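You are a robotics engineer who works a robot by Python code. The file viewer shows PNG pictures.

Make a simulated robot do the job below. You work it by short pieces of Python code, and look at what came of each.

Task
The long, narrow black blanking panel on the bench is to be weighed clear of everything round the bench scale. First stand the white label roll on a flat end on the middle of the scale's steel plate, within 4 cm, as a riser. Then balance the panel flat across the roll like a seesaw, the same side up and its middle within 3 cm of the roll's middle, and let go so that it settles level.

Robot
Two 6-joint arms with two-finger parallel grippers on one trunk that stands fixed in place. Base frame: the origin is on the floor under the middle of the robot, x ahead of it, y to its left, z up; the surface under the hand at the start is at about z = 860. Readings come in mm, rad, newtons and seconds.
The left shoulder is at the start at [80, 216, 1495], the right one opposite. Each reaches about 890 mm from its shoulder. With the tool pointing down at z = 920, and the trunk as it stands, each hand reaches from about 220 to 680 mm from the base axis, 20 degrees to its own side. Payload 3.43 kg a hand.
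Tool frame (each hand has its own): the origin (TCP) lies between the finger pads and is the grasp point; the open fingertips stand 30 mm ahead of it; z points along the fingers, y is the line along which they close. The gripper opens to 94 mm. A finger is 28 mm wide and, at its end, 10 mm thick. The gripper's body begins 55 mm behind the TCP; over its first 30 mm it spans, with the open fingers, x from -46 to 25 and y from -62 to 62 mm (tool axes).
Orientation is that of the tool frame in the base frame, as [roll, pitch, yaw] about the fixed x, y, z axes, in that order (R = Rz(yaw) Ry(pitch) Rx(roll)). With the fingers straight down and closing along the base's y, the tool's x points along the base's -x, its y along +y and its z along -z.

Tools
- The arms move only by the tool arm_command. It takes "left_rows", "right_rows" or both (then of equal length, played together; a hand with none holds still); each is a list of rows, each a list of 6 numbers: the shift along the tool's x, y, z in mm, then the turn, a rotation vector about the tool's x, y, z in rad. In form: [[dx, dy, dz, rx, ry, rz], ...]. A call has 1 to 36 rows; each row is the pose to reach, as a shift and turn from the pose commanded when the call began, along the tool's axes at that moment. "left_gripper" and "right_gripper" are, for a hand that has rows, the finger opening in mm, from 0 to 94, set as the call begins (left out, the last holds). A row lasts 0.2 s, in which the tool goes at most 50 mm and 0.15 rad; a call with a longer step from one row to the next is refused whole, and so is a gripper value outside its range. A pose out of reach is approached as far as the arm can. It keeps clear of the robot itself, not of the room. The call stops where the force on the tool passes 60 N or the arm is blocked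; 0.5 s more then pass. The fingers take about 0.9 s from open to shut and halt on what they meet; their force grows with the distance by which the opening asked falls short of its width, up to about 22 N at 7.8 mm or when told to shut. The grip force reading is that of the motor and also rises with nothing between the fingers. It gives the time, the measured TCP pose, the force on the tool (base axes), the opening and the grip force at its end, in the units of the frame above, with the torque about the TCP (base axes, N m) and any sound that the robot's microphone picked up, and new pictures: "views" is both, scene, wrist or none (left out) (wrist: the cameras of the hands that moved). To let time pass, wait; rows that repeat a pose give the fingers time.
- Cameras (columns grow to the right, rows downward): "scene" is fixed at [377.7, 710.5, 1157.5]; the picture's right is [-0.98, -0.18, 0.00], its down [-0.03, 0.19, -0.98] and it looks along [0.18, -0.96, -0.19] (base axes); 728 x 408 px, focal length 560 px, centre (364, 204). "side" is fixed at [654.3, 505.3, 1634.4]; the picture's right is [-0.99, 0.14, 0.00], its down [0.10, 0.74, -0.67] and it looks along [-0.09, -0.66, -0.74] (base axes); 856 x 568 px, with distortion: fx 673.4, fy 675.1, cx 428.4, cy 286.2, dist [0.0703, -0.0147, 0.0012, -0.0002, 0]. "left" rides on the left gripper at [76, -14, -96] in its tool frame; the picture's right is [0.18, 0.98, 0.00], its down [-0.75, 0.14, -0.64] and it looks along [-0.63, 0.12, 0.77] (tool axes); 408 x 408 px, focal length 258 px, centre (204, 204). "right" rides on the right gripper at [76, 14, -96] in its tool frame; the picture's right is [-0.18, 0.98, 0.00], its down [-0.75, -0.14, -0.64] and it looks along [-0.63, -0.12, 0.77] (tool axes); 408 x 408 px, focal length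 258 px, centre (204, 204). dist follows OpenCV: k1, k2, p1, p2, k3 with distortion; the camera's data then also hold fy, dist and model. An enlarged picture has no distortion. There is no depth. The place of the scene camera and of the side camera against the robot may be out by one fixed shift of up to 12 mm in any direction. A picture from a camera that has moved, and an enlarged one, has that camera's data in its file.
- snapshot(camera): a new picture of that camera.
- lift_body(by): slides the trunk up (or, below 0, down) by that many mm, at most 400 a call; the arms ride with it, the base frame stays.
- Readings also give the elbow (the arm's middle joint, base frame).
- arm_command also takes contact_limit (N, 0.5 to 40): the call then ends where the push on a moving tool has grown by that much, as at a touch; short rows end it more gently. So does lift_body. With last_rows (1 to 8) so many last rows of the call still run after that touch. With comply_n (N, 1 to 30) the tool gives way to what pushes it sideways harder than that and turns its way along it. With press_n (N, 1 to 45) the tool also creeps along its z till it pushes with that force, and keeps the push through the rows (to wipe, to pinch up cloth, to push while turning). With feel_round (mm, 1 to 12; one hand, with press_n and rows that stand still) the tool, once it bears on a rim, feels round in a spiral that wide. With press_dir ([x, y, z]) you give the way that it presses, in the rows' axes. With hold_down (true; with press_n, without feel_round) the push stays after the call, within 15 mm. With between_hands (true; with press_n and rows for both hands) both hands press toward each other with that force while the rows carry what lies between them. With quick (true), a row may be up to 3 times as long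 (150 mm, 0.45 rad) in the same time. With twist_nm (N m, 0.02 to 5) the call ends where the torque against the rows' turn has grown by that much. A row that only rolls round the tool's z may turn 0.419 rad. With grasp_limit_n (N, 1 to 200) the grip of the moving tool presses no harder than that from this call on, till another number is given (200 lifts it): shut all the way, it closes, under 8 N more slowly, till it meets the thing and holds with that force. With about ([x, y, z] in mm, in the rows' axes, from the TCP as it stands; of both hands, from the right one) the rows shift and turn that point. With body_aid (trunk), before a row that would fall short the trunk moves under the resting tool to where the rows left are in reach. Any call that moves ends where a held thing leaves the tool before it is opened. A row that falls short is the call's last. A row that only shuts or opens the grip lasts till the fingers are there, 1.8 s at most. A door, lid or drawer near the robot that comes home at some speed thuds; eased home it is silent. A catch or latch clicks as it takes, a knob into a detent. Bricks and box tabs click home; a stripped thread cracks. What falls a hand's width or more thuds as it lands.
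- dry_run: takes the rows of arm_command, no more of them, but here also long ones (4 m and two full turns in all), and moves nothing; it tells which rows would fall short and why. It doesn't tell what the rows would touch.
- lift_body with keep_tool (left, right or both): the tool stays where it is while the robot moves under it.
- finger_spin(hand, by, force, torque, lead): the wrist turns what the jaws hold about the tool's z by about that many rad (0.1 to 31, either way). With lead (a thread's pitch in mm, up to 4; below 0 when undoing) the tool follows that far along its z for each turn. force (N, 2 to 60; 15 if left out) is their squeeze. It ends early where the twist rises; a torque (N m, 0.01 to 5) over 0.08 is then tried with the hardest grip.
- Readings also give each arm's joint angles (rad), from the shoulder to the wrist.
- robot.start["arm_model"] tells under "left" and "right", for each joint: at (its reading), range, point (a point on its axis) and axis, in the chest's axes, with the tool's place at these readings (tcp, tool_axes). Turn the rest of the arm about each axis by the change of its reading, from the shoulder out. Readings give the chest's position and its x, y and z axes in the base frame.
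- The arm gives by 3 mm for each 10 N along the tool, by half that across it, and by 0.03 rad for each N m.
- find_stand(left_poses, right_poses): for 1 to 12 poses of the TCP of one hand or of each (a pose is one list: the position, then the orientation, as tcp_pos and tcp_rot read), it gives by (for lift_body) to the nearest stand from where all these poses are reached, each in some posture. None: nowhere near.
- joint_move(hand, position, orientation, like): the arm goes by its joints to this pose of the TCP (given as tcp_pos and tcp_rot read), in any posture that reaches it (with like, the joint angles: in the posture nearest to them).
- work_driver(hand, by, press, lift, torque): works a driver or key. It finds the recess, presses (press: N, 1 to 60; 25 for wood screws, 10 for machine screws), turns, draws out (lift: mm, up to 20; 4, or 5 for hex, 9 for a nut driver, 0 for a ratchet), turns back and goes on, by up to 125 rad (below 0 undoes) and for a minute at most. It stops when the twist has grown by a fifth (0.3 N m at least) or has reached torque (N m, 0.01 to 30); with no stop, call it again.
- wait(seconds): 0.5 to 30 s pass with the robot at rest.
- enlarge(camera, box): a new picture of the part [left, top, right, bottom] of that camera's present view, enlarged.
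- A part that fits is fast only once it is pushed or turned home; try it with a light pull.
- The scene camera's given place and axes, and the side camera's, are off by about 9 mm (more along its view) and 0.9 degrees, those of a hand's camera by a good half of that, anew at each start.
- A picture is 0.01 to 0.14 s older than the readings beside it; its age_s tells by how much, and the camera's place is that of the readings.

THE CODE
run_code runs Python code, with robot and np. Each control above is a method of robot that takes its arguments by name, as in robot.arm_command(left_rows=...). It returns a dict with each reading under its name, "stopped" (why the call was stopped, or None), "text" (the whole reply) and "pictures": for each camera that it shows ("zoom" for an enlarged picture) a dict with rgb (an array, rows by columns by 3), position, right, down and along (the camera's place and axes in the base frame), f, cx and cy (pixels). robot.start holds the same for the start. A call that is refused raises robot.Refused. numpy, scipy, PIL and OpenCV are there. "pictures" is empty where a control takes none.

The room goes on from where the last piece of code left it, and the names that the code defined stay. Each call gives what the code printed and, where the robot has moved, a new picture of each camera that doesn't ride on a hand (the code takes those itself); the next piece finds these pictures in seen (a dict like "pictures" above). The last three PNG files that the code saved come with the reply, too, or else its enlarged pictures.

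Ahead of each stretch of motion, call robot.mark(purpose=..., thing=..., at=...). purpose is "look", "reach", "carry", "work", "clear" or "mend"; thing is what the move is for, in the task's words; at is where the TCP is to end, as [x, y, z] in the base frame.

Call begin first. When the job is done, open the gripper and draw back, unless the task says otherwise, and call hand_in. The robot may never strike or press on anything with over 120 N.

Request:
begin()

```text
The code runs in /workdir/runs/start0.
time_s: 0.0
left_tcp_pos: [560.6, 299.3, 1069.4]
left_tcp_rot: [3.142, 0.0, 3.141]
left_force: [-0.2, -0.2, 0.1]
left_ft_torque: [0.02, 0.0, 0.01]
left_finger_gap: 94.1
left_finger_force: 0.1
left_joint angles: [0.171, 0.422, 0.0, 1.567, 0.0, -1.99, -0.171]
left_elbow: [260.2, 249.6, 1181.6]
right_tcp_pos: [579.3, -266.9, 1068.7]
right_tcp_rot: [3.141, 0.002, 3.139]
right_force: [0.2, 0.5, -0.5]
right_ft_torque: [-0.02, -0.02, 0.01]
right_finger_gap: 94.1
right_finger_force: 0.0
right_joint angles: [0.105, 0.461, 0.0, 1.506, 0.0, -1.965, -0.105]
right_elbow: [273.4, -234.7, 1187.8]
trunk travel left (down, up): [-827.0, 13.0]
chest position: [1.0, -0.6, 1495.2]
chest axes: [[1.0, 0.0, -0.0003], [0.0, 1.0, 0.0], [0.0003, 0.0, 1.0]]
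at 0 s; pictures: scene, side
```

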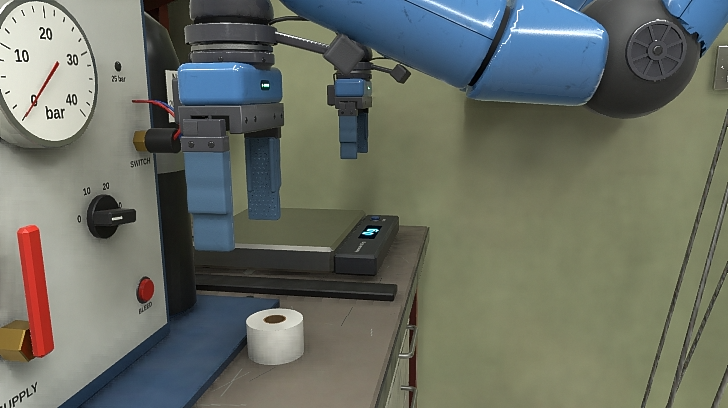

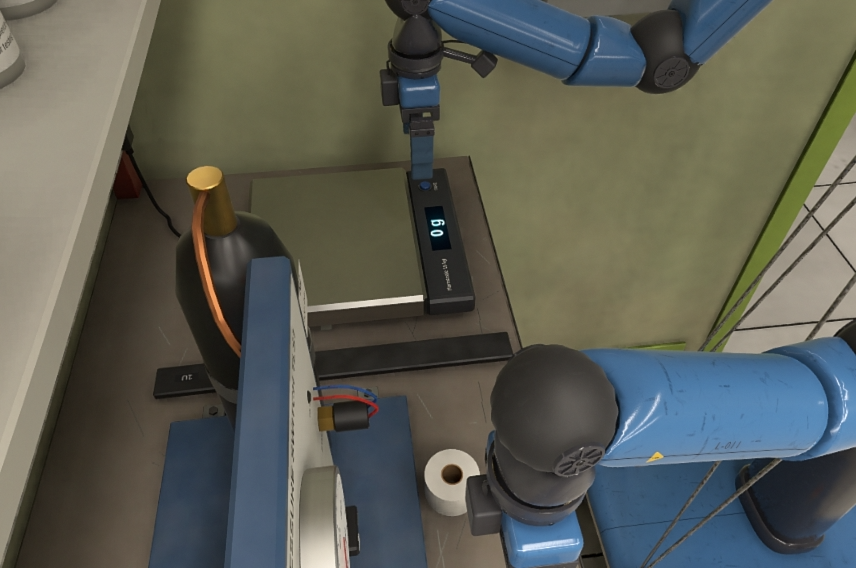

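```python
from PIL import Image
print(robot.start.keys())
print(robot.start['arm_model'])
P={}
for c in ['left','right','scene','side']:
    r=robot.snapshot(camera=c); p=r['pictures'][c]; P[c]=p
    print(c,{k:v for k,v in p.items() if k!='rgb'})
Image.fromarray(np.hstack([P['left']['rgb'],P['right']['rgb']])).resize((1632,816),Image.LANCZOS).save('hands.png')
```

```text
dict_keys(['stopped', 'text', 'time_s', 'left_tcp_pos', 'left_tcp_rot', 'left_force', 'left_ft_torque', 'left_finger_gap', 'left_finger_force', 'left_joint angles', 'left_elbow', 'right_tcp_pos', 'right_tcp_rot', 'right_force', 'right_ft_torque', 'right_finger_gap', 'right_finger_force', 'right_joint angles', 'right_elbow', 'trunk travel left (down, up)', 'chest position', 'chest axes', 'pictures', 'arm_model'])
{'left': {'at': [0.17104, 0.42237, 0.0, 1.56678, 0.0, -1.98933, -0.17104], 'range': [[-1.8675, 1.8675], [-1.15192, 2.16421], [0.0, 0.0], [0.03491, 2.56563], [-2.86234, 2.86234], [-2.00713, 2.00713], [-3.00197, 3.00197]], 'point': [[79.6, 215.6, 102.1], [79.6, 215.6, 0.2], [123.5, 223.2, -98.9], [259.4, 246.7, -315.1], [365.7, 265.0, -307.6], [560.1, 298.6, -219.8], [560.1, 298.6, -289.8]], 'axis': [[-0.0003, 0.0, 1.0], [0.1702, -0.9854, 0.0], [0.0, 0.0, 0.0], [0.1702, -0.9854, 0.0], [-0.9003, -0.1555, -0.4067], [0.1702, -0.9854, 0.0], [-0.0003, -0.0001, 1.0]], 'slides': [False, False, False, False, False, False, False], 'tcp': [560.1, 298.6, -424.8], 'tool_axes': [[-1.0, -0.0001, -0.0003], [-0.0001, 1.0, 0.0001], [0.0003, 0.0001, -1.0]]}, 'right': {'at': [0.10507, 0.46042, 0.0, 1.50535, -0.00017, -1.96576, -0.10507], 'range': [[-1.8675, 1.8675], [-1.15192, 2.16421], [0.0, 0.0], [0.03491, 2.56563], [-2.86234, 2.86234], [-2.00713, 2.00713], [-3.00197, 3.00197]], 'point': [[79.6, -215.6, 102.1],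 [79.6, -215.6, 0.2], [127.7, -220.7, -97.2], [272.8, -236.0, -308.0], [380.2, -247.3, -303.0], [578.4, -268.3, -219.8], [578.4, -268.3, -289.8]], 'axis': [[0.0003, 0.0, -1.0], [-0.1049, -0.9945, 0.0], [0.0, 0.0, 0.0], [-0.1049, -0.9945, 0.0], [0.9178, -0.0968, 0.3852], [-0.1049, -0.9945, 0.0001], [0.0003, -0.0001, -1.0]], 'slides': [False, False, False, False, False, False, False], 'tcp': [578.5, -268.3, -424.8], 'tool_axes': [[-1.0, 0.0, -0.0003], [0.0, 1.0, -0.0001], [0.0003, -0.0001, -1.0]]}}
left {'position': array([ 484.1,  283.9, 1165.8]), 'right': array([-1.837e-01,  9.830e-01,  2.000e-04]), 'down': array([0.7528, 0.1406, 0.643 ]), 'along': array([ 0.632 ,  0.1182, -0.7658]), 'f': 257.8, 'cx': 204.0, 'cy': 204.0, 'age_s': 0.032}
right {'position': array([ 504.1, -254.2, 1164.8]), 'right': array([0.1843, 0.9829, 0.0016]), 'down': array([ 0.7534, -0.1423,  0.642 ]), 'along': array([ 0.6312, -0.1171, -0.7667]), 'f': 257.8, 'cx': 204.0, 'cy': 204.0, 'age_s': 0.022}
scene {'position': array([ 377.7,  710.5, 1157.5]), 'right': array([-0.9839, -0.1789,  0.    ]), 'down': array([-0.0349,  0.1918, -0.9808]), 'along': array([ 0.1755, -0.965 , -0.1949]), 'f': 560.5, 'cx': 364.0, 'cy': 204.0, 'age_s': 0.064}
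side {'position': array([ 654.3,  505.3, 1634.4]), 'right': array([-0.9905,  0.1376,  0.    ]), 'down': array([ 0.1023,  0.7364, -0.6687]), 'along': array([-0.092 , -0.6624, -0.7435]), 'f': 673.4, 'cx': 428.4, 'cy': 286.2, 'fy': 675.1, 'dist': array([ 0.0703, -0.0147,  0.0012, -0.0002,  0.    ]), 'model': 'radial', 'age_s': 0.105}
at 0 s; pictures: hands.png
```

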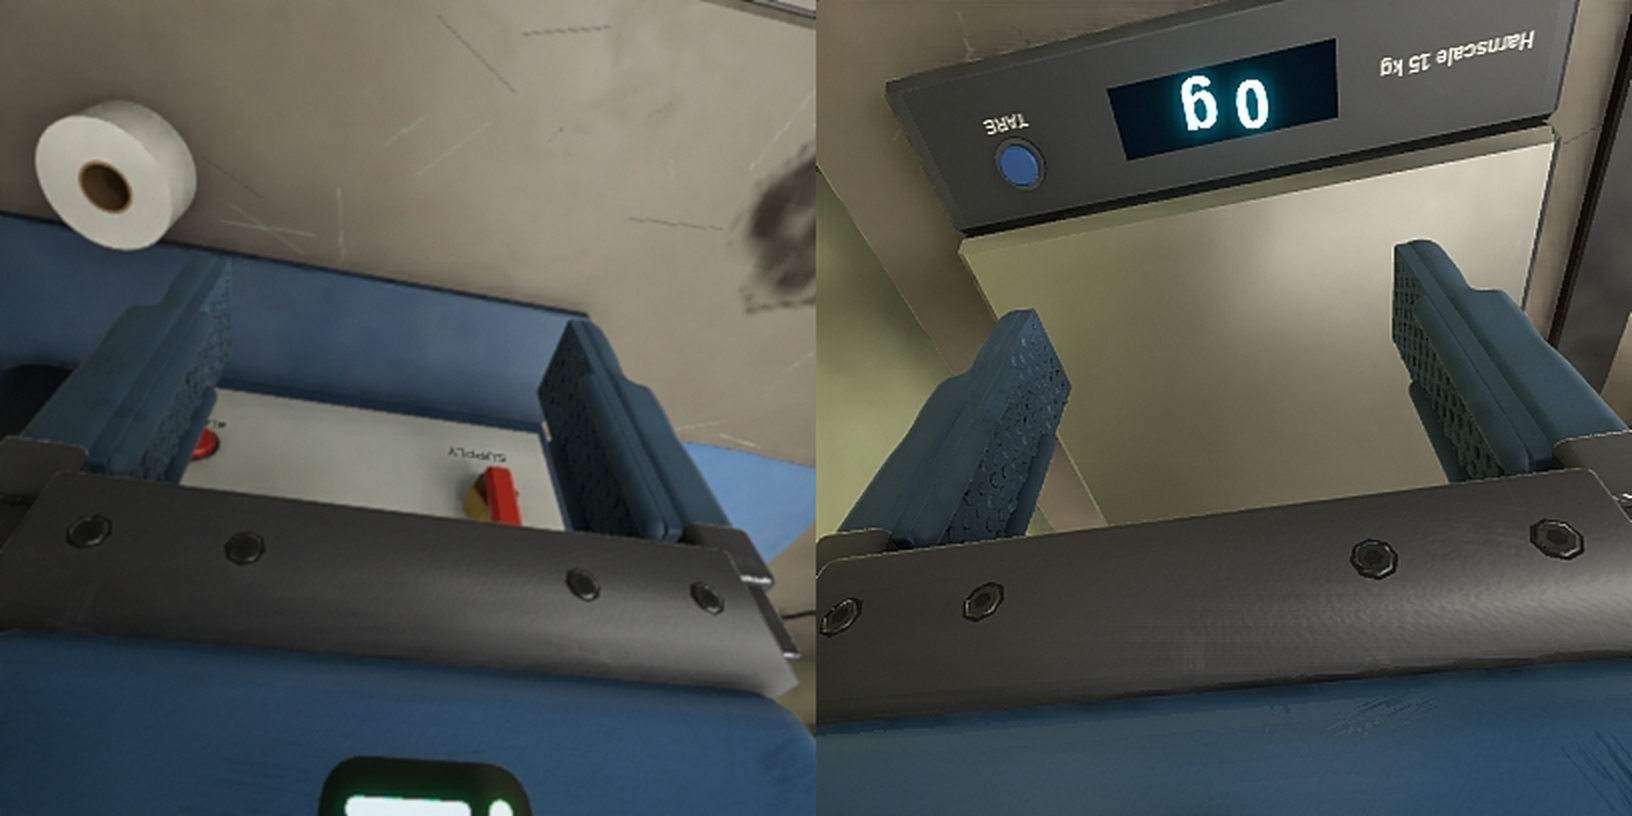

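```python
import cv2
def zoom(cam,box,name):
    r=robot.enlarge(camera=cam,box=box); p=r['pictures']['zoom']
    Image.fromarray(p['rgb']).save(name+'.png'); P[name]=p
    print(name,p['rgb'].shape,{k:v for k,v in p.items() if k!='rgb'})
    return p
zoom('side',[130,140,550,440],'zs1')
zoom('scene',[170,180,450,390],'zc1')
zoom('side',[380,420,540,550],'zs2')
```

```text
zs1 (569, 856, 3) {'position': array([ 654.3,  505.3, 1634.4]), 'right': array([-0.9905,  0.1376,  0.    ]), 'down': array([ 0.1023,  0.7364, -0.6687]), 'along': array([-0.092 , -0.6624, -0.7435]), 'f': 1285.5, 'cx': 593.3, 'cy': 277.3, 'age_s': 0.105}
zc1 (408, 728, 3) {'position': array([ 377.7,  710.5, 1157.5]), 'right': array([-0.9839, -0.1789,  0.    ]), 'down': array([-0.0349,  0.1918, -0.9808]), 'along': array([ 0.1755, -0.965 , -0.1949]), 'f': 1088.9, 'cx': 468.9, 'cy': 46.6, 'age_s': 0.064}
zs2 (569, 856, 3) {'position': array([ 654.3,  505.3, 1634.4]), 'right': array([-0.9905,  0.1376,  0.    ]), 'down': array([ 0.1023,  0.7364, -0.6687]), 'along': array([-0.092 , -0.6624, -0.7435]), 'f': 3007.1, 'cx': 287.5, 'cy': -592.9, 'age_s': 0.105}
at 0 s; pictures: zs1.png, zc1.png, zs2.png
```

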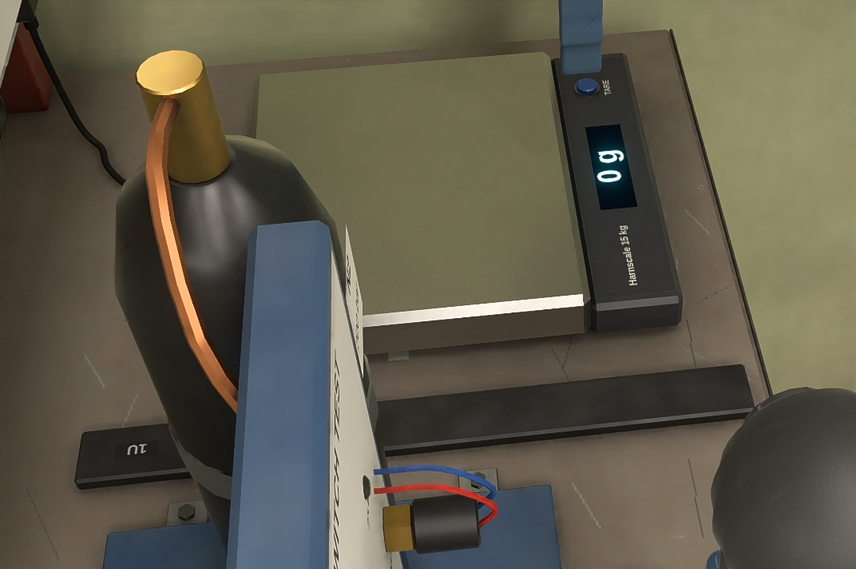

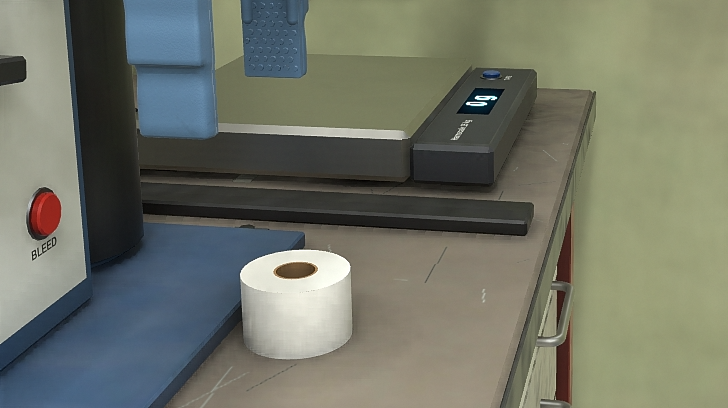

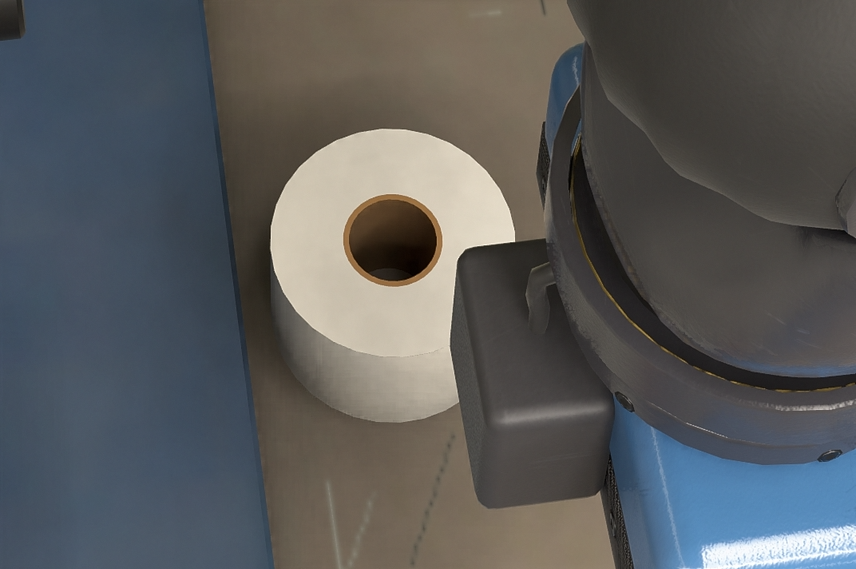

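```python
def ray(p,u,v):
    if 'dist' in p:
        K=np.array([[p['f'],0,p['cx']],[0,p['fy'],p['cy']],[0,0,1]])
        x,y=cv2.undistortPoints(np.array([[[u,v]]],float),K,np.array(p['dist']))[0,0]
    else:
        x=(u-p['cx'])/p['f']; y=(v-p['cy'])/p['f']
    d=p['along']+x*p['right']+y*p['down']
    return np.array(p['position'],float),d/np.linalg.norm(d)
def onz(p,u,v,z):
    o,d=ray(p,u,v); return o+d*(z-o[2])/d[2]
def tri(*obs):
    A=np.zeros((3,3));b=np.zeros(3);R=[]
    for p,u,v in obs:
        o,d=ray(p,u,v);M=np.eye(3)-np.outer(d,d);A+=M;b+=M@o;R.append((o,M))
    x=np.linalg.solve(A,b)
    return x.round(1),[round(np.linalg.norm(M@(x-o)),1) for o,M in R]
def proj(p,X):
    d=np.array(X,float)-p['position']; z=d@p['along']; x=d@p['right']/z;y=d@p['down']/z
    if 'dist' in p:
        k1,k2,p1,p2,k3=p['dist'];r2=x*x+y*y;s=1+k1*r2+k2*r2*r2
        x,y=x*s+2*p1*x*y+p2*(r2+2*x*x),y*s+p1*(r2+2*y*y)+2*p2*x*y
        return np.array([p['cx']+p['f']*x,p['cy']+p['fy']*y])
    return np.array([p['cx']+p['f']*x,p['cy']+p['f']*y])
np.set_printoptions(precision=1,suppress=True)
print('roll top',tri((P['zs2'],393,240),(P['zc1'],296,270)),tri((P['zs2'],393,240),(P['zc1'],296,270),(P['left'],52.5,93)),tri((P['zs2'],393,240),(P['left'],52.5,93)),tri((P['zc1'],296,270),(P['left'],52.5,93)))
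print('tare',tri((P['zs1'],587,85),(P['zc1'],491,73)),tri((P['zs1'],587,85),(P['zc1'],491,73),(P['right'],(1018-816)/2,82.5)),tri((P['zs1'],587,85),(P['right'],(1018-816)/2,82.5)))
print('panel near-left top',tri((P['zs1'],752,405),(P['zc1'],527,223)))
print('panel near-right top',tri((P['zs1'],745,365),(P['zc1'],533,203)))
print('bench corner',tri((P['zs1'],671,30),(P['zc1'],594,91)))
print('blue base corner',tri((P['zs1'],552,485),(P['zc1'],304,233)))
print('plate corner',tri((P['zs1'],583,294),(P['zc1'],404,131)))
print('plate corner2',tri((P['zs1'],547,53),(P['zc1'],462,59)))
for u,v in [(752,405),(745,365),(82,432),(75,477)]: print(onz(P['zs1'],u,v,872))
for u,v in [(583,294),(547,53),(260,75)]: print(onz(P['zs1'],u,v,915))
```

```text
roll top (array([578.5, 152.9, 911.8]), [np.float64(0.9), np.float64(0.9)]) (array([580.1, 156.7, 914.8]), [np.float64(3.2), np.float64(2.7), np.float64(4.6)]) (array([579.5, 162.5, 927.4]), [np.float64(2.3), np.float64(2.3)]) (array([580.9, 158.1, 914.2]), [np.float64(3.4), np.float64(3.4)])
tare (array([ 544.3, -351.8,  918.5]), [np.float64(4.2), np.float64(4.2)]) (array([ 546.5, -354.9,  917.9]), [np.float64(6.2), np.float64(2.9), np.float64(4.4)]) (array([ 545.2, -351.1,  924.7]), [np.float64(4.7), np.float64(4.7)])
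panel near-left top (array([467.1, -24.4, 883. ]), [np.float64(2.2), np.float64(2.2)])
panel near-right top (array([466.1, -57.3, 887.1]), [np.float64(3.1), np.float64(3.1)])
bench corner (array([ 447.4, -473.3,  875.5]), [np.float64(4.8), np.float64(4.8)])
blue base corner (array([617.6,  23.2, 883. ]), [np.float64(2.0), np.float64(2.0)])
plate corner (array([ 578.2, -113.1,  921.2]), [np.float64(2.5), np.float64(2.5)])
plate corner2 (array([ 577.7, -388. ,  925.9]), [np.float64(7.8), np.float64(7.8)])
[462.2 -33.4 872. ]
[459.2 -70.4 872. ]
[945.1 -76.2 872. ]
[945.1 -37.7 872. ]
[ 575.2 -120.1  915. ]
[ 569.2 -408.1  915. ]
[ 821.9 -412.1  915. ]
at 0 s; pictures: none, as the robot has not moved
```

```python
zoom('scene',[160,160,320,260],'zc2')
zoom('scene',[295,100,415,168],'zc3')
zoom('side',[350,100,494,196],'zs3')
L=np.array(robot.start['left_tcp_pos']);Rr=np.array(robot.start['right_tcp_pos'])
for nm,T in [('zc2',L),('zc3',Rr),('zs3',Rr)]:
    for dy in (57,47,-47,-57):
        print(nm,dy,[proj(P[nm],T+[dx,dy,-30]) for dx in (14,-14)])
```

```text
zc2 (408, 728, 3) {'position': array([ 377.7,  710.5, 1157.5]), 'right': array([-1. , -0.2,  0. ]), 'down': array([-0. ,  0.2, -1. ]), 'along': array([ 0.2, -1. , -0.2]), 'f': 2286.8, 'cx': 869.9, 'cy': 179.5, 'age_s': 0.064}
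zc3 (408, 728, 3) {'position': array([ 377.7,  710.5, 1157.5]), 'right': array([-1. , -0.2,  0. ]), 'down': array([-0. ,  0.2, -1. ]), 'along': array([ 0.2, -1. , -0.2]), 'f': 3362.9, 'cx': 418.0, 'cy': 624.0, 'age_s': 0.064}
zs3 (569, 856, 3) {'position': array([ 654.3,  505.3, 1634.4]), 'right': array([-1. ,  0.1,  0. ]), 'down': array([ 0.1,  0.7, -0.7]), 'along': array([-0.1, -0.7, -0.7]), 'f': 4011.1, 'cx': 465.7, 'cy': 1102.6, 'age_s': 0.105}
zc2 57 [array([123.4, 414.4]), array([273.9, 423. ])]
zc2 47 [array([151.1, 398.1]), array([298.2, 406.3])]
zc2 -47 [array([358.5, 276. ]), array([480.7, 281.4])]
zc2 -57 [array([376.2, 265.5]), array([496.3, 270.8])]
zc3 57 [array([249.8, 384.7]), array([347.1, 387. ])]
zc3 47 [array([257.8, 380.4]), array([354.1, 382.6])]
zc3 -47 [array([325.5, 343.7]), array([413.8, 345.5])]
zc3 -57 [array([332. , 340.1]), array([419.5, 341.9])]
zs3 57 [array([300.5, 517.3]), array([421.2, 506.5])]
zs3 47 [array([295.7, 489.7]), array([415.6, 479.1])]
zs3 -47 [array([254. , 248.1]), array([366.5, 238.7])]
zs3 -57 [array([249.9, 224.1]), array([361.7, 214.9])]
at 0 s; pictures: zc2.png, zc3.png, zs3.png
```

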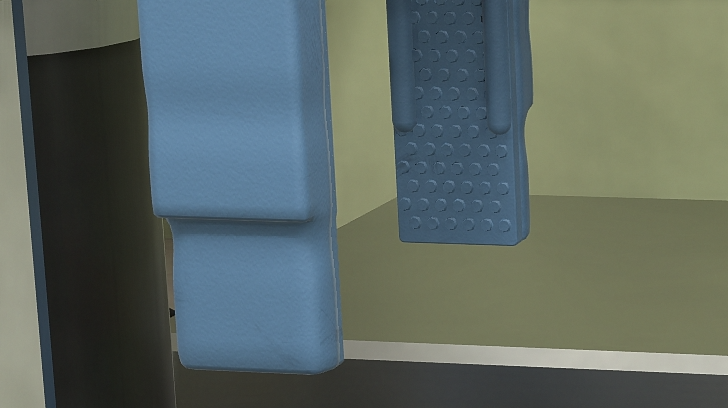

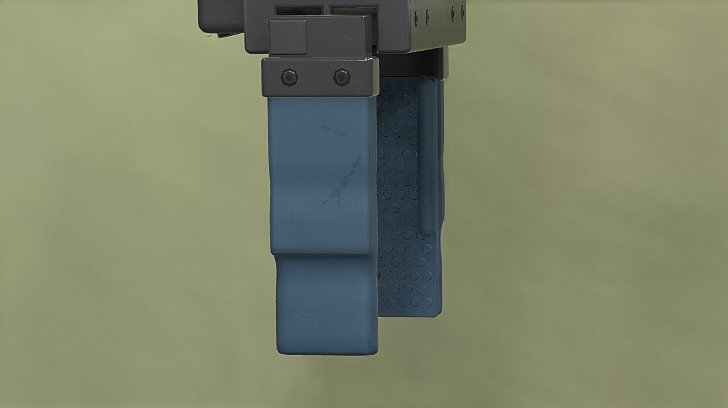

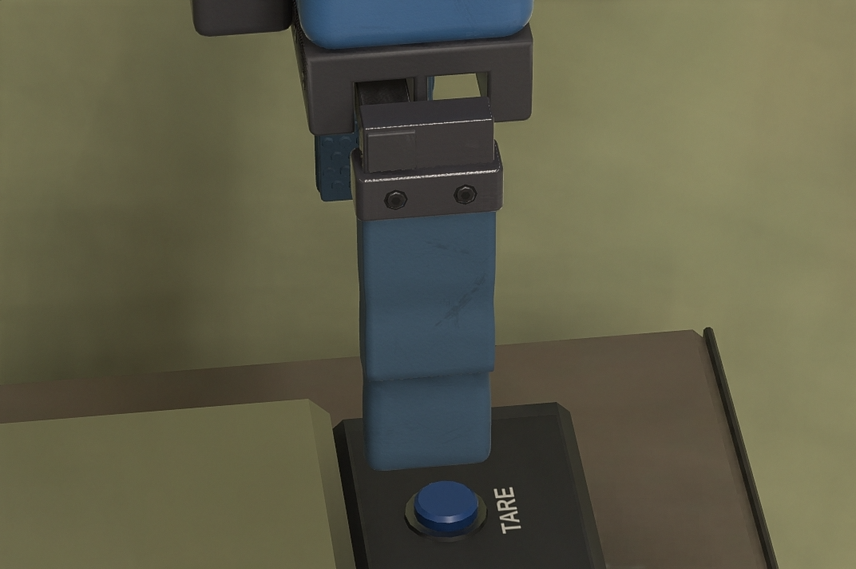

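```python
np.set_printoptions(precision=3,suppress=True)
def big(cam,boxes,name):
    ims=[]
    for i,b in enumerate(boxes):
        p=robot.enlarge(camera=cam,box=b)['pictures']['zoom'];P[f'{name}{i}']=p;ims.append(p['rgb'])
        print(name,i,p['rgb'].shape,p['f'],p['cx'],p['cy'])
    return ims
a=big('right',[[0,0,204,204],[204,0,408,204]],'zr')
b=big('left',[[0,0,204,204],[204,0,408,204]],'zl')
Image.fromarray(np.hstack(a)).resize((1632,816),Image.LANCZOS).save('zr.png')
Image.fromarray(np.hstack(b)).resize((1632,816),Image.LANCZOS).save('zl.png')
zoom('side',[340,160,580,320],'zs4')
from scipy.spatial.transform import Rotation as Rot
def RM(rpy): return Rot.from_euler('xyz',rpy).as_matrix()
for h in ['left','right']:
    T=np.array(robot.start[h+'_tcp_pos']);R=RM(robot.start[h+'_tcp_rot'])
    for dy in (47,-47):
        print(h,dy,[4*proj(P[h],T+R@[dx,dy,30]) for dx in (14,-14)])
```

```text
zr 0 (408, 408, 3) 515.6 408.0 408.0
zr 1 (408, 408, 3) 515.6 0.0 408.0
zl 0 (408, 408, 3) 515.6 408.0 408.0
zl 1 (408, 408, 3) 515.6 0.0 408.0
zs4 (569, 856, 3) {'position': array([ 654.3,  505.3, 1634.4]), 'right': array([-0.991,  0.138,  0.   ]), 'down': array([ 0.102,  0.736, -0.669]), 'along': array([-0.092, -0.662, -0.744]), 'f': 2403.3, 'cx': 315.9, 'cy': 448.3, 'age_s': 0.105}
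left 47 [array([1173.526,  633.421]), array([1101.364,  788.095])]
left -47 [array([484.781, 515.054]), array([488.374, 695.177])]
right 47 [array([1168.181,  505.236]), array([1161.711,  688.289])]
right -47 [array([471.345, 624.376]), array([542.168, 781.819])]
at 0 s; pictures: zr.png, zl.png, zs4.png
```

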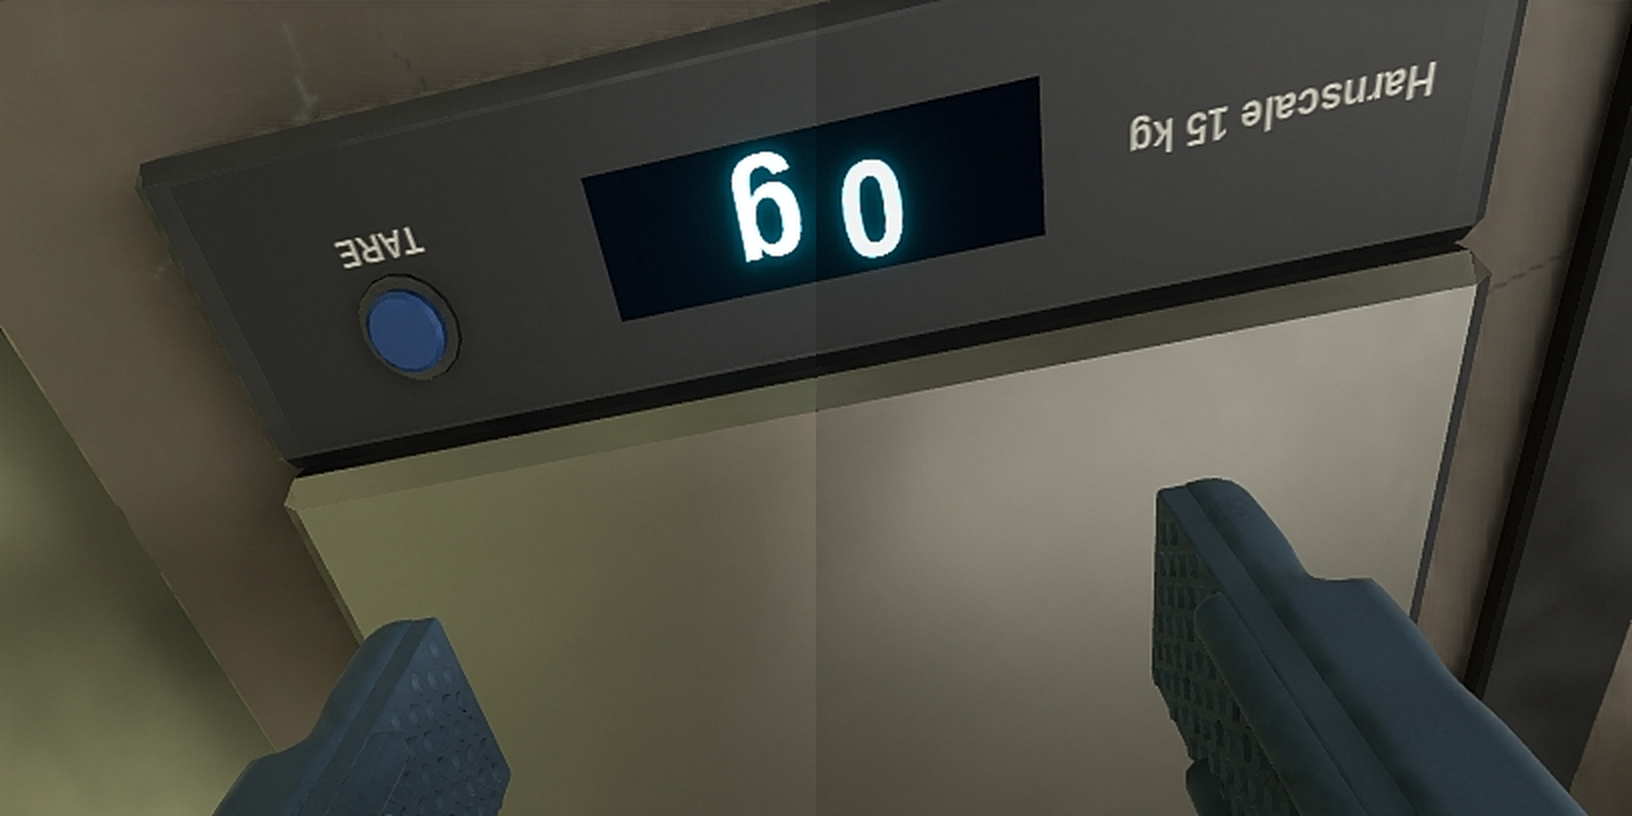

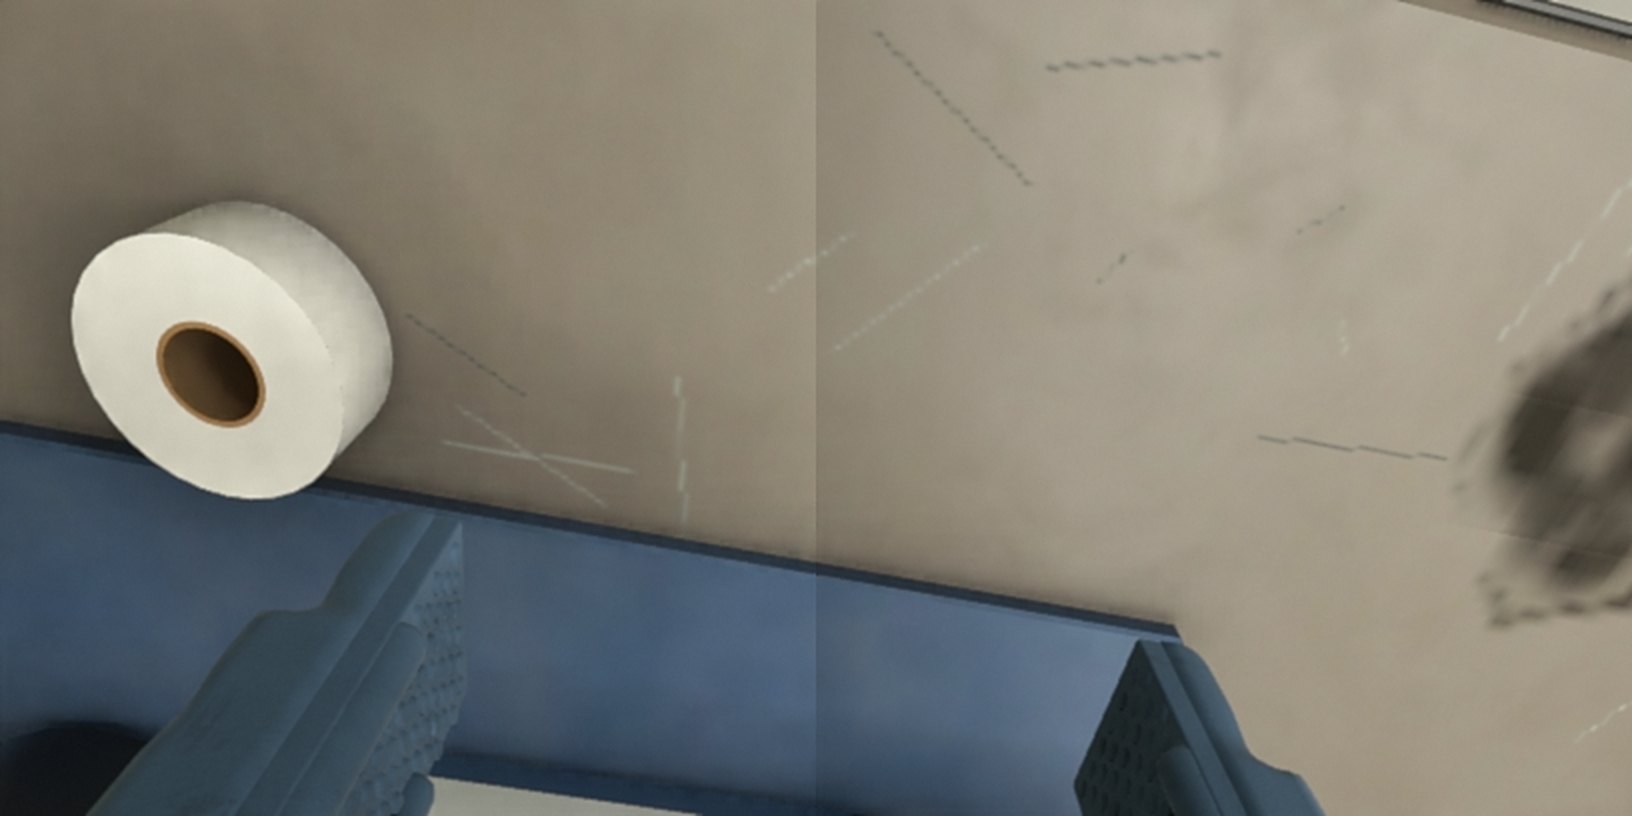

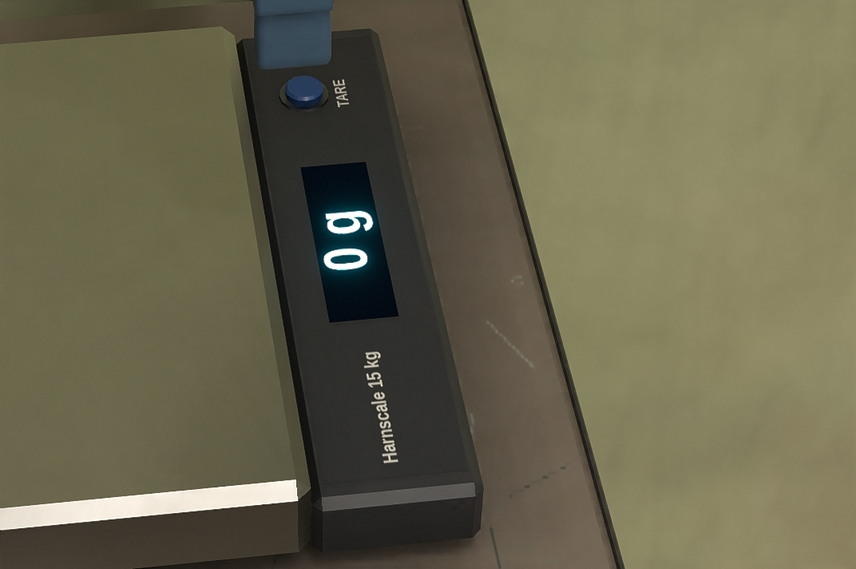

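```python
zoom('scene',[280,200,460,310],'zc4')
zoom('scene',[170,300,350,408],'zc5')
zoom('side',[400,480,500,568],'zs5')
```

```text
zc4 (408, 728, 3) {'position': array([ 377.7,  710.5, 1157.5]), 'right': array([-0.984, -0.179,  0.   ]), 'down': array([-0.035,  0.192, -0.981]), 'along': array([ 0.175, -0.965, -0.195]), 'f': 2078.9, 'cx': 341.7, 'cy': 14.8, 'age_s': 0.064}
zc5 (408, 728, 3) {'position': array([ 377.7,  710.5, 1157.5]), 'right': array([-0.984, -0.179,  0.   ]), 'down': array([-0.035,  0.192, -0.981]), 'along': array([ 0.175, -0.965, -0.195]), 'f': 2117.4, 'cx': 756.9, 'cy': -362.7, 'age_s': 0.064}
zs5 (569, 856, 3) {'position': array([ 654.3,  505.3, 1634.4]), 'right': array([-0.991,  0.138,  0.   ]), 'down': array([ 0.102,  0.736, -0.669]), 'along': array([-0.092, -0.662, -0.744]), 'f': 4474.2, 'cx': 285.5, 'cy': -1274.8, 'age_s': 0.105}
at 0 s; pictures: zc4.png, zc5.png, zs5.png
```

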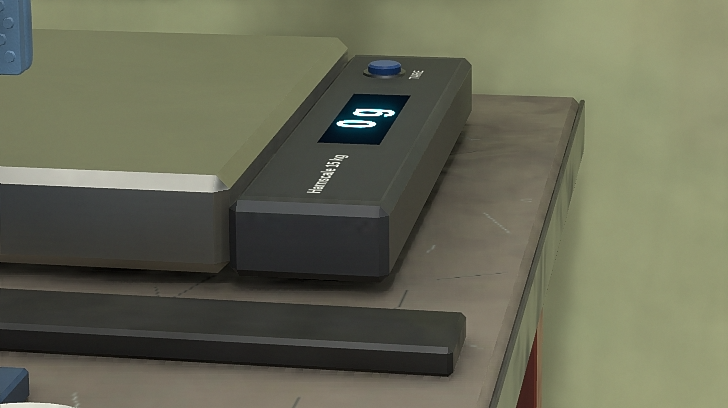

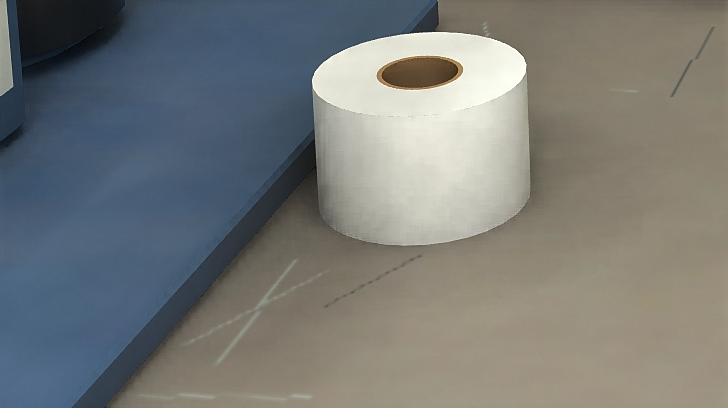

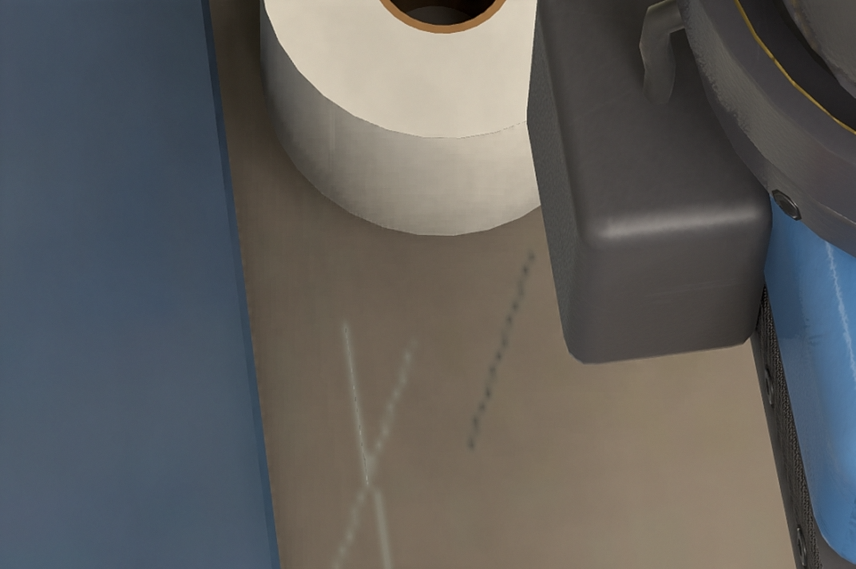

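```python
from scipy.optimize import least_squares
cams=['scene','side','left','right']
def camof(n):
    if n in cams: return n
    return {'zc':'scene','zs':'side','zl':'left','zr':'right'}[n[:2]]
def corr(p,x):
    q=dict(p); M=np.array([p['right'],p['down'],p['along']]).T
    U,_,Vt=np.linalg.svd(M);M=U@Vt
    q['position']=p['position']+M@x[:3]
    M2=M@Rot.from_rotvec(x[3:]).as_matrix()
    q['right'],q['down'],q['along']=M2.T
    return q
for h,n in (('left','zl4'),('right','zr4')):
    q=dict(P[h]);q['f']*=4;q['cx']*=4;q['cy']*=4;P[n]=q
RL=RM(robot.start['left_tcp_rot']);RR=RM(robot.start['right_tcp_rot'])
fl=lambda *a:L+RL@np.array(a,float); fr=lambda *a:Rr+RR@np.array(a,float)
known=[('zc2',fl(0,54,30),253,371,5),('zc2',fl(14,47,30),344,362,5),('zc2',fl(-14,-47,30),399,241,4),('zc2',fl(14,-47,30),518,246,4),
('zc3',fr(0,54,30),325,355,3),('zc3',fr(14,-47,30),436,317,3),
('zs3',fr(0,55,29),429,467,5),('zs3',fr(-14,-47,30),319,202,5),
('zr4',fr(14,47,30),1158,490,6),('zr4',fr(-14,47,30),1152,678,6),('zr4',fr(14,-47,30),435,617,6),('zr4',fr(-14,-47,30),511,772,6),
('zl4',fl(14,47,30),1140,640,6),('zl4',fl(-14,47,30),1074,787,6),('zl4',fl(14,-47,30),461,520,6),('zl4',fl(-14,-47,30),466,692,8)]
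pts={
'roll':[('zs2',393,240,2),('zc5',420,72.5,2),('zl4',211,374,2)],
'tare':[('zs3',446,498,3),('zc4',384,64,2),('zr4',404,331,2)],
'd1':[('zs4',301,167,2),('zc4',354,94,2),('zr4',622,321,2)],
'd2':[('zs4',366,162,2),('zc4',410,95.5,2),('zr4',581,178,2)],
'd3':[('zs4',399,316,2),('zc4',379,145,2),('zr4',1039,75,2)],
'd4':[('zs4',330,322,2),('zc4',317,142.5,2),('zr4',1045,234,2)],
'p1':[('zs4',296,480,2),('zc4',216,175.5,2),('zr4',1476,285,2)],
'p2':[('zs3',309,399,3),('zc4',337,37,2),('zr4',299,510,2)],
'p3':[('zs1',260,75,2)],
's1':[('zs5',369,482,6),('zc5',258,308,3),('zl4',537,457,3)],
's2':[('zs5',532,254,5),('zc5',422,256,3),('zl4',406,315,3)],
's3':[('zs5',470,449,5),('zc5',324,307,3),('zl4',525,395,3)],
's4':[('zs5',345,324,5),('zc5',297,260,3),('zl4',444,442,3)],
}
def solve(known,pts,groups):
    names=list(pts)
    X0=[tri(*[(P[n],u,v) for n,u,v,s in pts[k]])[0] if len(pts[k])>1 else onz(P[pts[k][0][0]],*pts[k][0][1:3],915) for k in names]
    def res(x):
        C={c:x[6*i:6*i+6] for i,c in enumerate(cams)};X=dict(zip(names,x[24:].reshape(-1,3)));r=[];Q={}
        def g(n):
            if n not in Q:Q[n]=corr(P[n],C[camof(n)])
            return Q[n]
        for n,W,u,v,s in known:r+=list((proj(g(n),W)-[u,v])/s)
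        for k in names:
            for n,u,v,s in pts[k]:r+=list((proj(g(n),X[k])-[u,v])/s)
        for c in cams:
            a=1 if c in('scene','side') else .5
            r+=list(C[c][:3]/(8*a))+list(C[c][3:]/(.012*a))
        for gr in groups:
            z=np.array([X[k][2] for k in gr]);r+=list((z-z.mean())/.3)
        return np.array(r)
    s=least_squares(res,np.r_[np.zeros(24),np.ravel(X0)],x_scale=np.r_[[5,5,5,.01,.01,.01]*4,[5]*3*len(names)])
    C={c:s.x[6*i:6*i+6] for i,c in enumerate(cams)};X=dict(zip(names,s.x[24:].reshape(-1,3)))
    print('cost',s.cost,len(s.fun),'max',np.abs(s.fun).max())
    return C,X,s
groups=[['d1','d2','d3','d4'],['p1','p2','p3'],['s1','s2','s3','s4']]
C,X,s=solve(known,pts,groups)
for k in C:print(k,C[k])
for k in X:print(k,X[k].round(1))
print(s.fun[:32].round(1))
G=lambda n:corr(P[n],C[camof(n)])
```

```text
cost 9.106007281689417 141 max 1.1784998791148733
scene [-4.469  6.366 -9.428 -0.003 -0.003  0.008]
side [-6.144 -0.096  2.715 -0.009 -0.009 -0.006]
left [ 4.176  0.317 -2.823  0.001 -0.002 -0.003]
right [ 2.703  0.779  4.08   0.     0.003 -0.001]
roll [589.6 152.6 899.7]
tare [ 557.1 -358.4  904.5]
d1 [ 565.2 -308.7  899.7]
d2 [ 535.7 -308.7  899.7]
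d3 [ 535.4 -209.4  899.7]
d4 [ 565.1 -209.4  899.7]
p1 [ 591.1 -116.1  908.7]
p2 [ 591.4 -401.7  908.8]
p3 [ 839.7 -402.5  908.7]
s1 [612.3 225.4 860.3]
s2 [578.3 189.4 860.3]
s3 [594.5 221.9 860.3]
s4 [612.7 197.9 860.3]
[ 0.6 -0.2  0.3  0.1 -0.6  0.2 -0.3 -0.   0.1 -0.4  0.2 -0.2 -0.5 -0.9
  0.4  0.7 -0.5 -0.1 -0.4  0.3  0.5 -0.7  0.6  0.6  0.1 -0.5 -0.2  0.3
  0.4 -0.1  0.4  0.5]
at 0 s; pictures: none, as the robot has not moved
```

```python
np.set_printoptions(precision=1,suppress=True)
print('roll',[np.linalg.norm(onz(G('zs2'),u,v,899.7)-X['roll']).round(1) for u,v in [(270,240),(515,238),(388,128),(395,357)]])
zoom('side',[440,310,540,376],'zs6')
zoom('side',[140,350,240,416],'zs7')
zoom('scene',[60,0,330,340],'zc6')
```

```text
roll [np.float64(32.1), np.float64(31.9), np.float64(32.6), np.float64(31.5)]
zs6 (569, 856, 3) {'position': array([ 654.3,  505.3, 1634.4]), 'right': array([-1. ,  0.1,  0. ]), 'down': array([ 0.1,  0.7, -0.7]), 'along': array([-0.1, -0.7, -0.7]), 'f': 5775.6, 'cx': -99.6, 'cy': -200.8, 'age_s': 0.105}
zs7 (569, 856, 3) {'position': array([ 654.3,  505.3, 1634.4]), 'right': array([-1. ,  0.1,  0. ]), 'down': array([ 0.1,  0.7, -0.7]), 'along': array([-0.1, -0.7, -0.7]), 'f': 5838.2, 'cx': 2471.5, 'cy': -543.6, 'age_s': 0.105}
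zc6 (408, 728, 3) {'position': array([ 377.7,  710.5, 1157.5]), 'right': array([-1. , -0.2,  0. ]), 'down': array([-0. ,  0.2, -1. ]), 'along': array([ 0.2, -1. , -0.2]), 'f': 672.6, 'cx': 436.8, 'cy': 244.8, 'age_s': 0.064}
at 0 s; pictures: zs6.png, zs7.png, zc6.png
```

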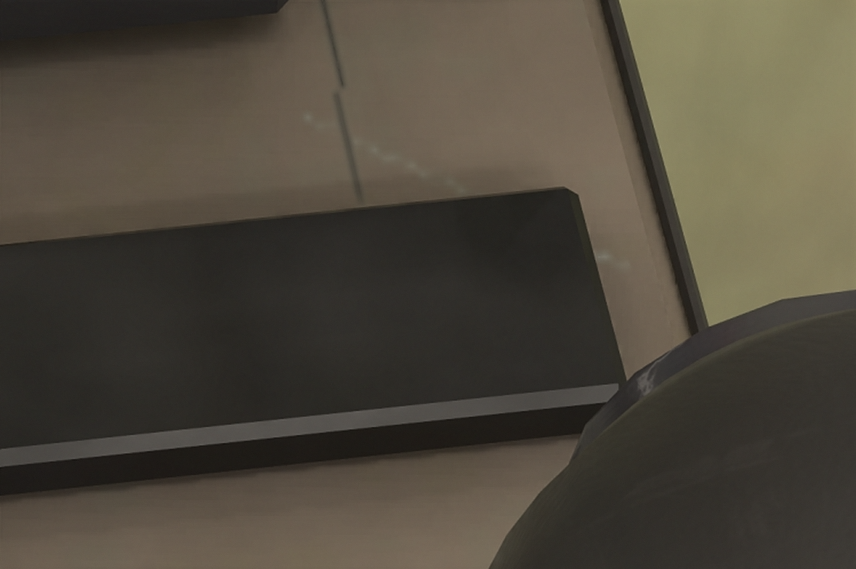

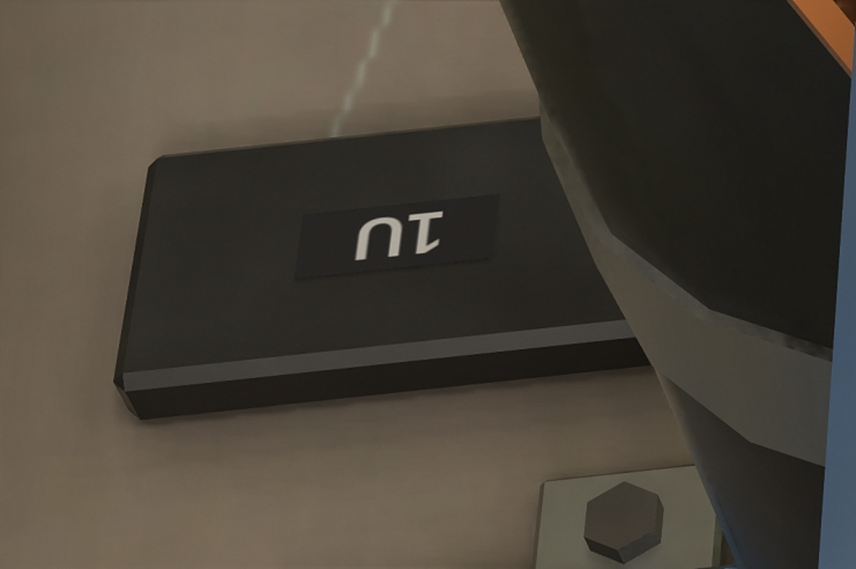

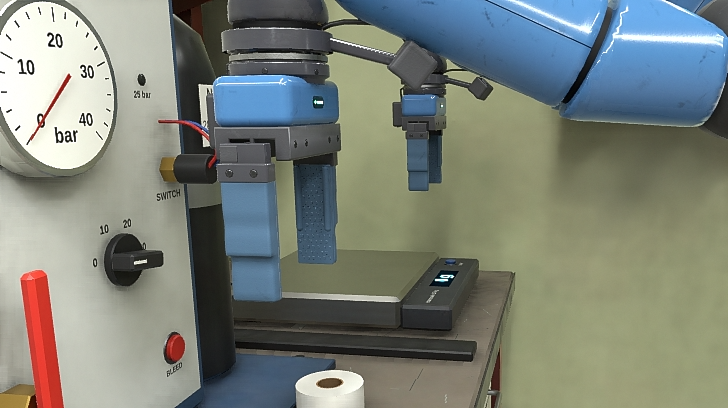

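```python
a=tri((G('zs6'),617,383),(G('zc4'),447,347));b=tri((G('zs6'),565,189),(G('zc4'),461,312));print(a,b)
zt=(a[0][2]+b[0][2])/2
cs=np.array([onz(G('zs6'),617,383,zt),onz(G('zs6'),565,189,zt),onz(G('zs7'),160,158,zt),onz(G('zs7'),124,373,zt)]);print(cs,cs.mean(0))
print('right cam panel edge',onz(G('zr4'),1632,75,zt),onz(G('zr4'),1482,695,zt))
zoom('side',[150,150,450,470],'zs8')
zoom('scene',[100,0,260,200],'zc7')
zoom('side',[0,0,300,300],'zs9')
```

```text
(array([478.6, -24. , 871.8]), [np.float64(0.2), np.float64(0.2)]) (array([478.6, -64.1, 871.6]), [np.float64(0.2), np.float64(0.2)])
[[478.4 -24.1 871.7]
 [478.7 -63.9 871.7]
 [956.4 -64.6 871.7]
 [956.5 -24.7 871.7]] [717.5 -44.3 871.7]
right cam panel edge [563.2 -70.8 871.7] [736.2 -66.5 871.7]
zs8 (569, 856, 3) {'position': array([ 654.3,  505.3, 1634.4]), 'right': array([-1. ,  0.1,  0. ]), 'down': array([ 0.1,  0.7, -0.7]), 'along': array([-0.1, -0.7, -0.7]), 'f': 1204.9, 'cx': 654.8, 'cy': 242.5, 'age_s': 0.105}
zc7 (408, 728, 3) {'position': array([ 377.7,  710.5, 1157.5]), 'right': array([-1. , -0.2,  0. ]), 'down': array([-0. ,  0.2, -1. ]), 'along': array([ 0.2, -1. , -0.2]), 'f': 1143.4, 'cx': 739.4, 'cy': 416.2, 'age_s': 0.064}
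zs9 (569, 856, 3) {'position': array([ 654.3,  505.3, 1634.4]), 'right': array([-1. ,  0.1,  0. ]), 'down': array([ 0.1,  0.7, -0.7]), 'along': array([-0.1, -0.7, -0.7]), 'f': 1295.3, 'cx': 824.4, 'cy': 542.2, 'age_s': 0.105}
at 0 s; pictures: zs8.png, zc7.png, zs9.png
```

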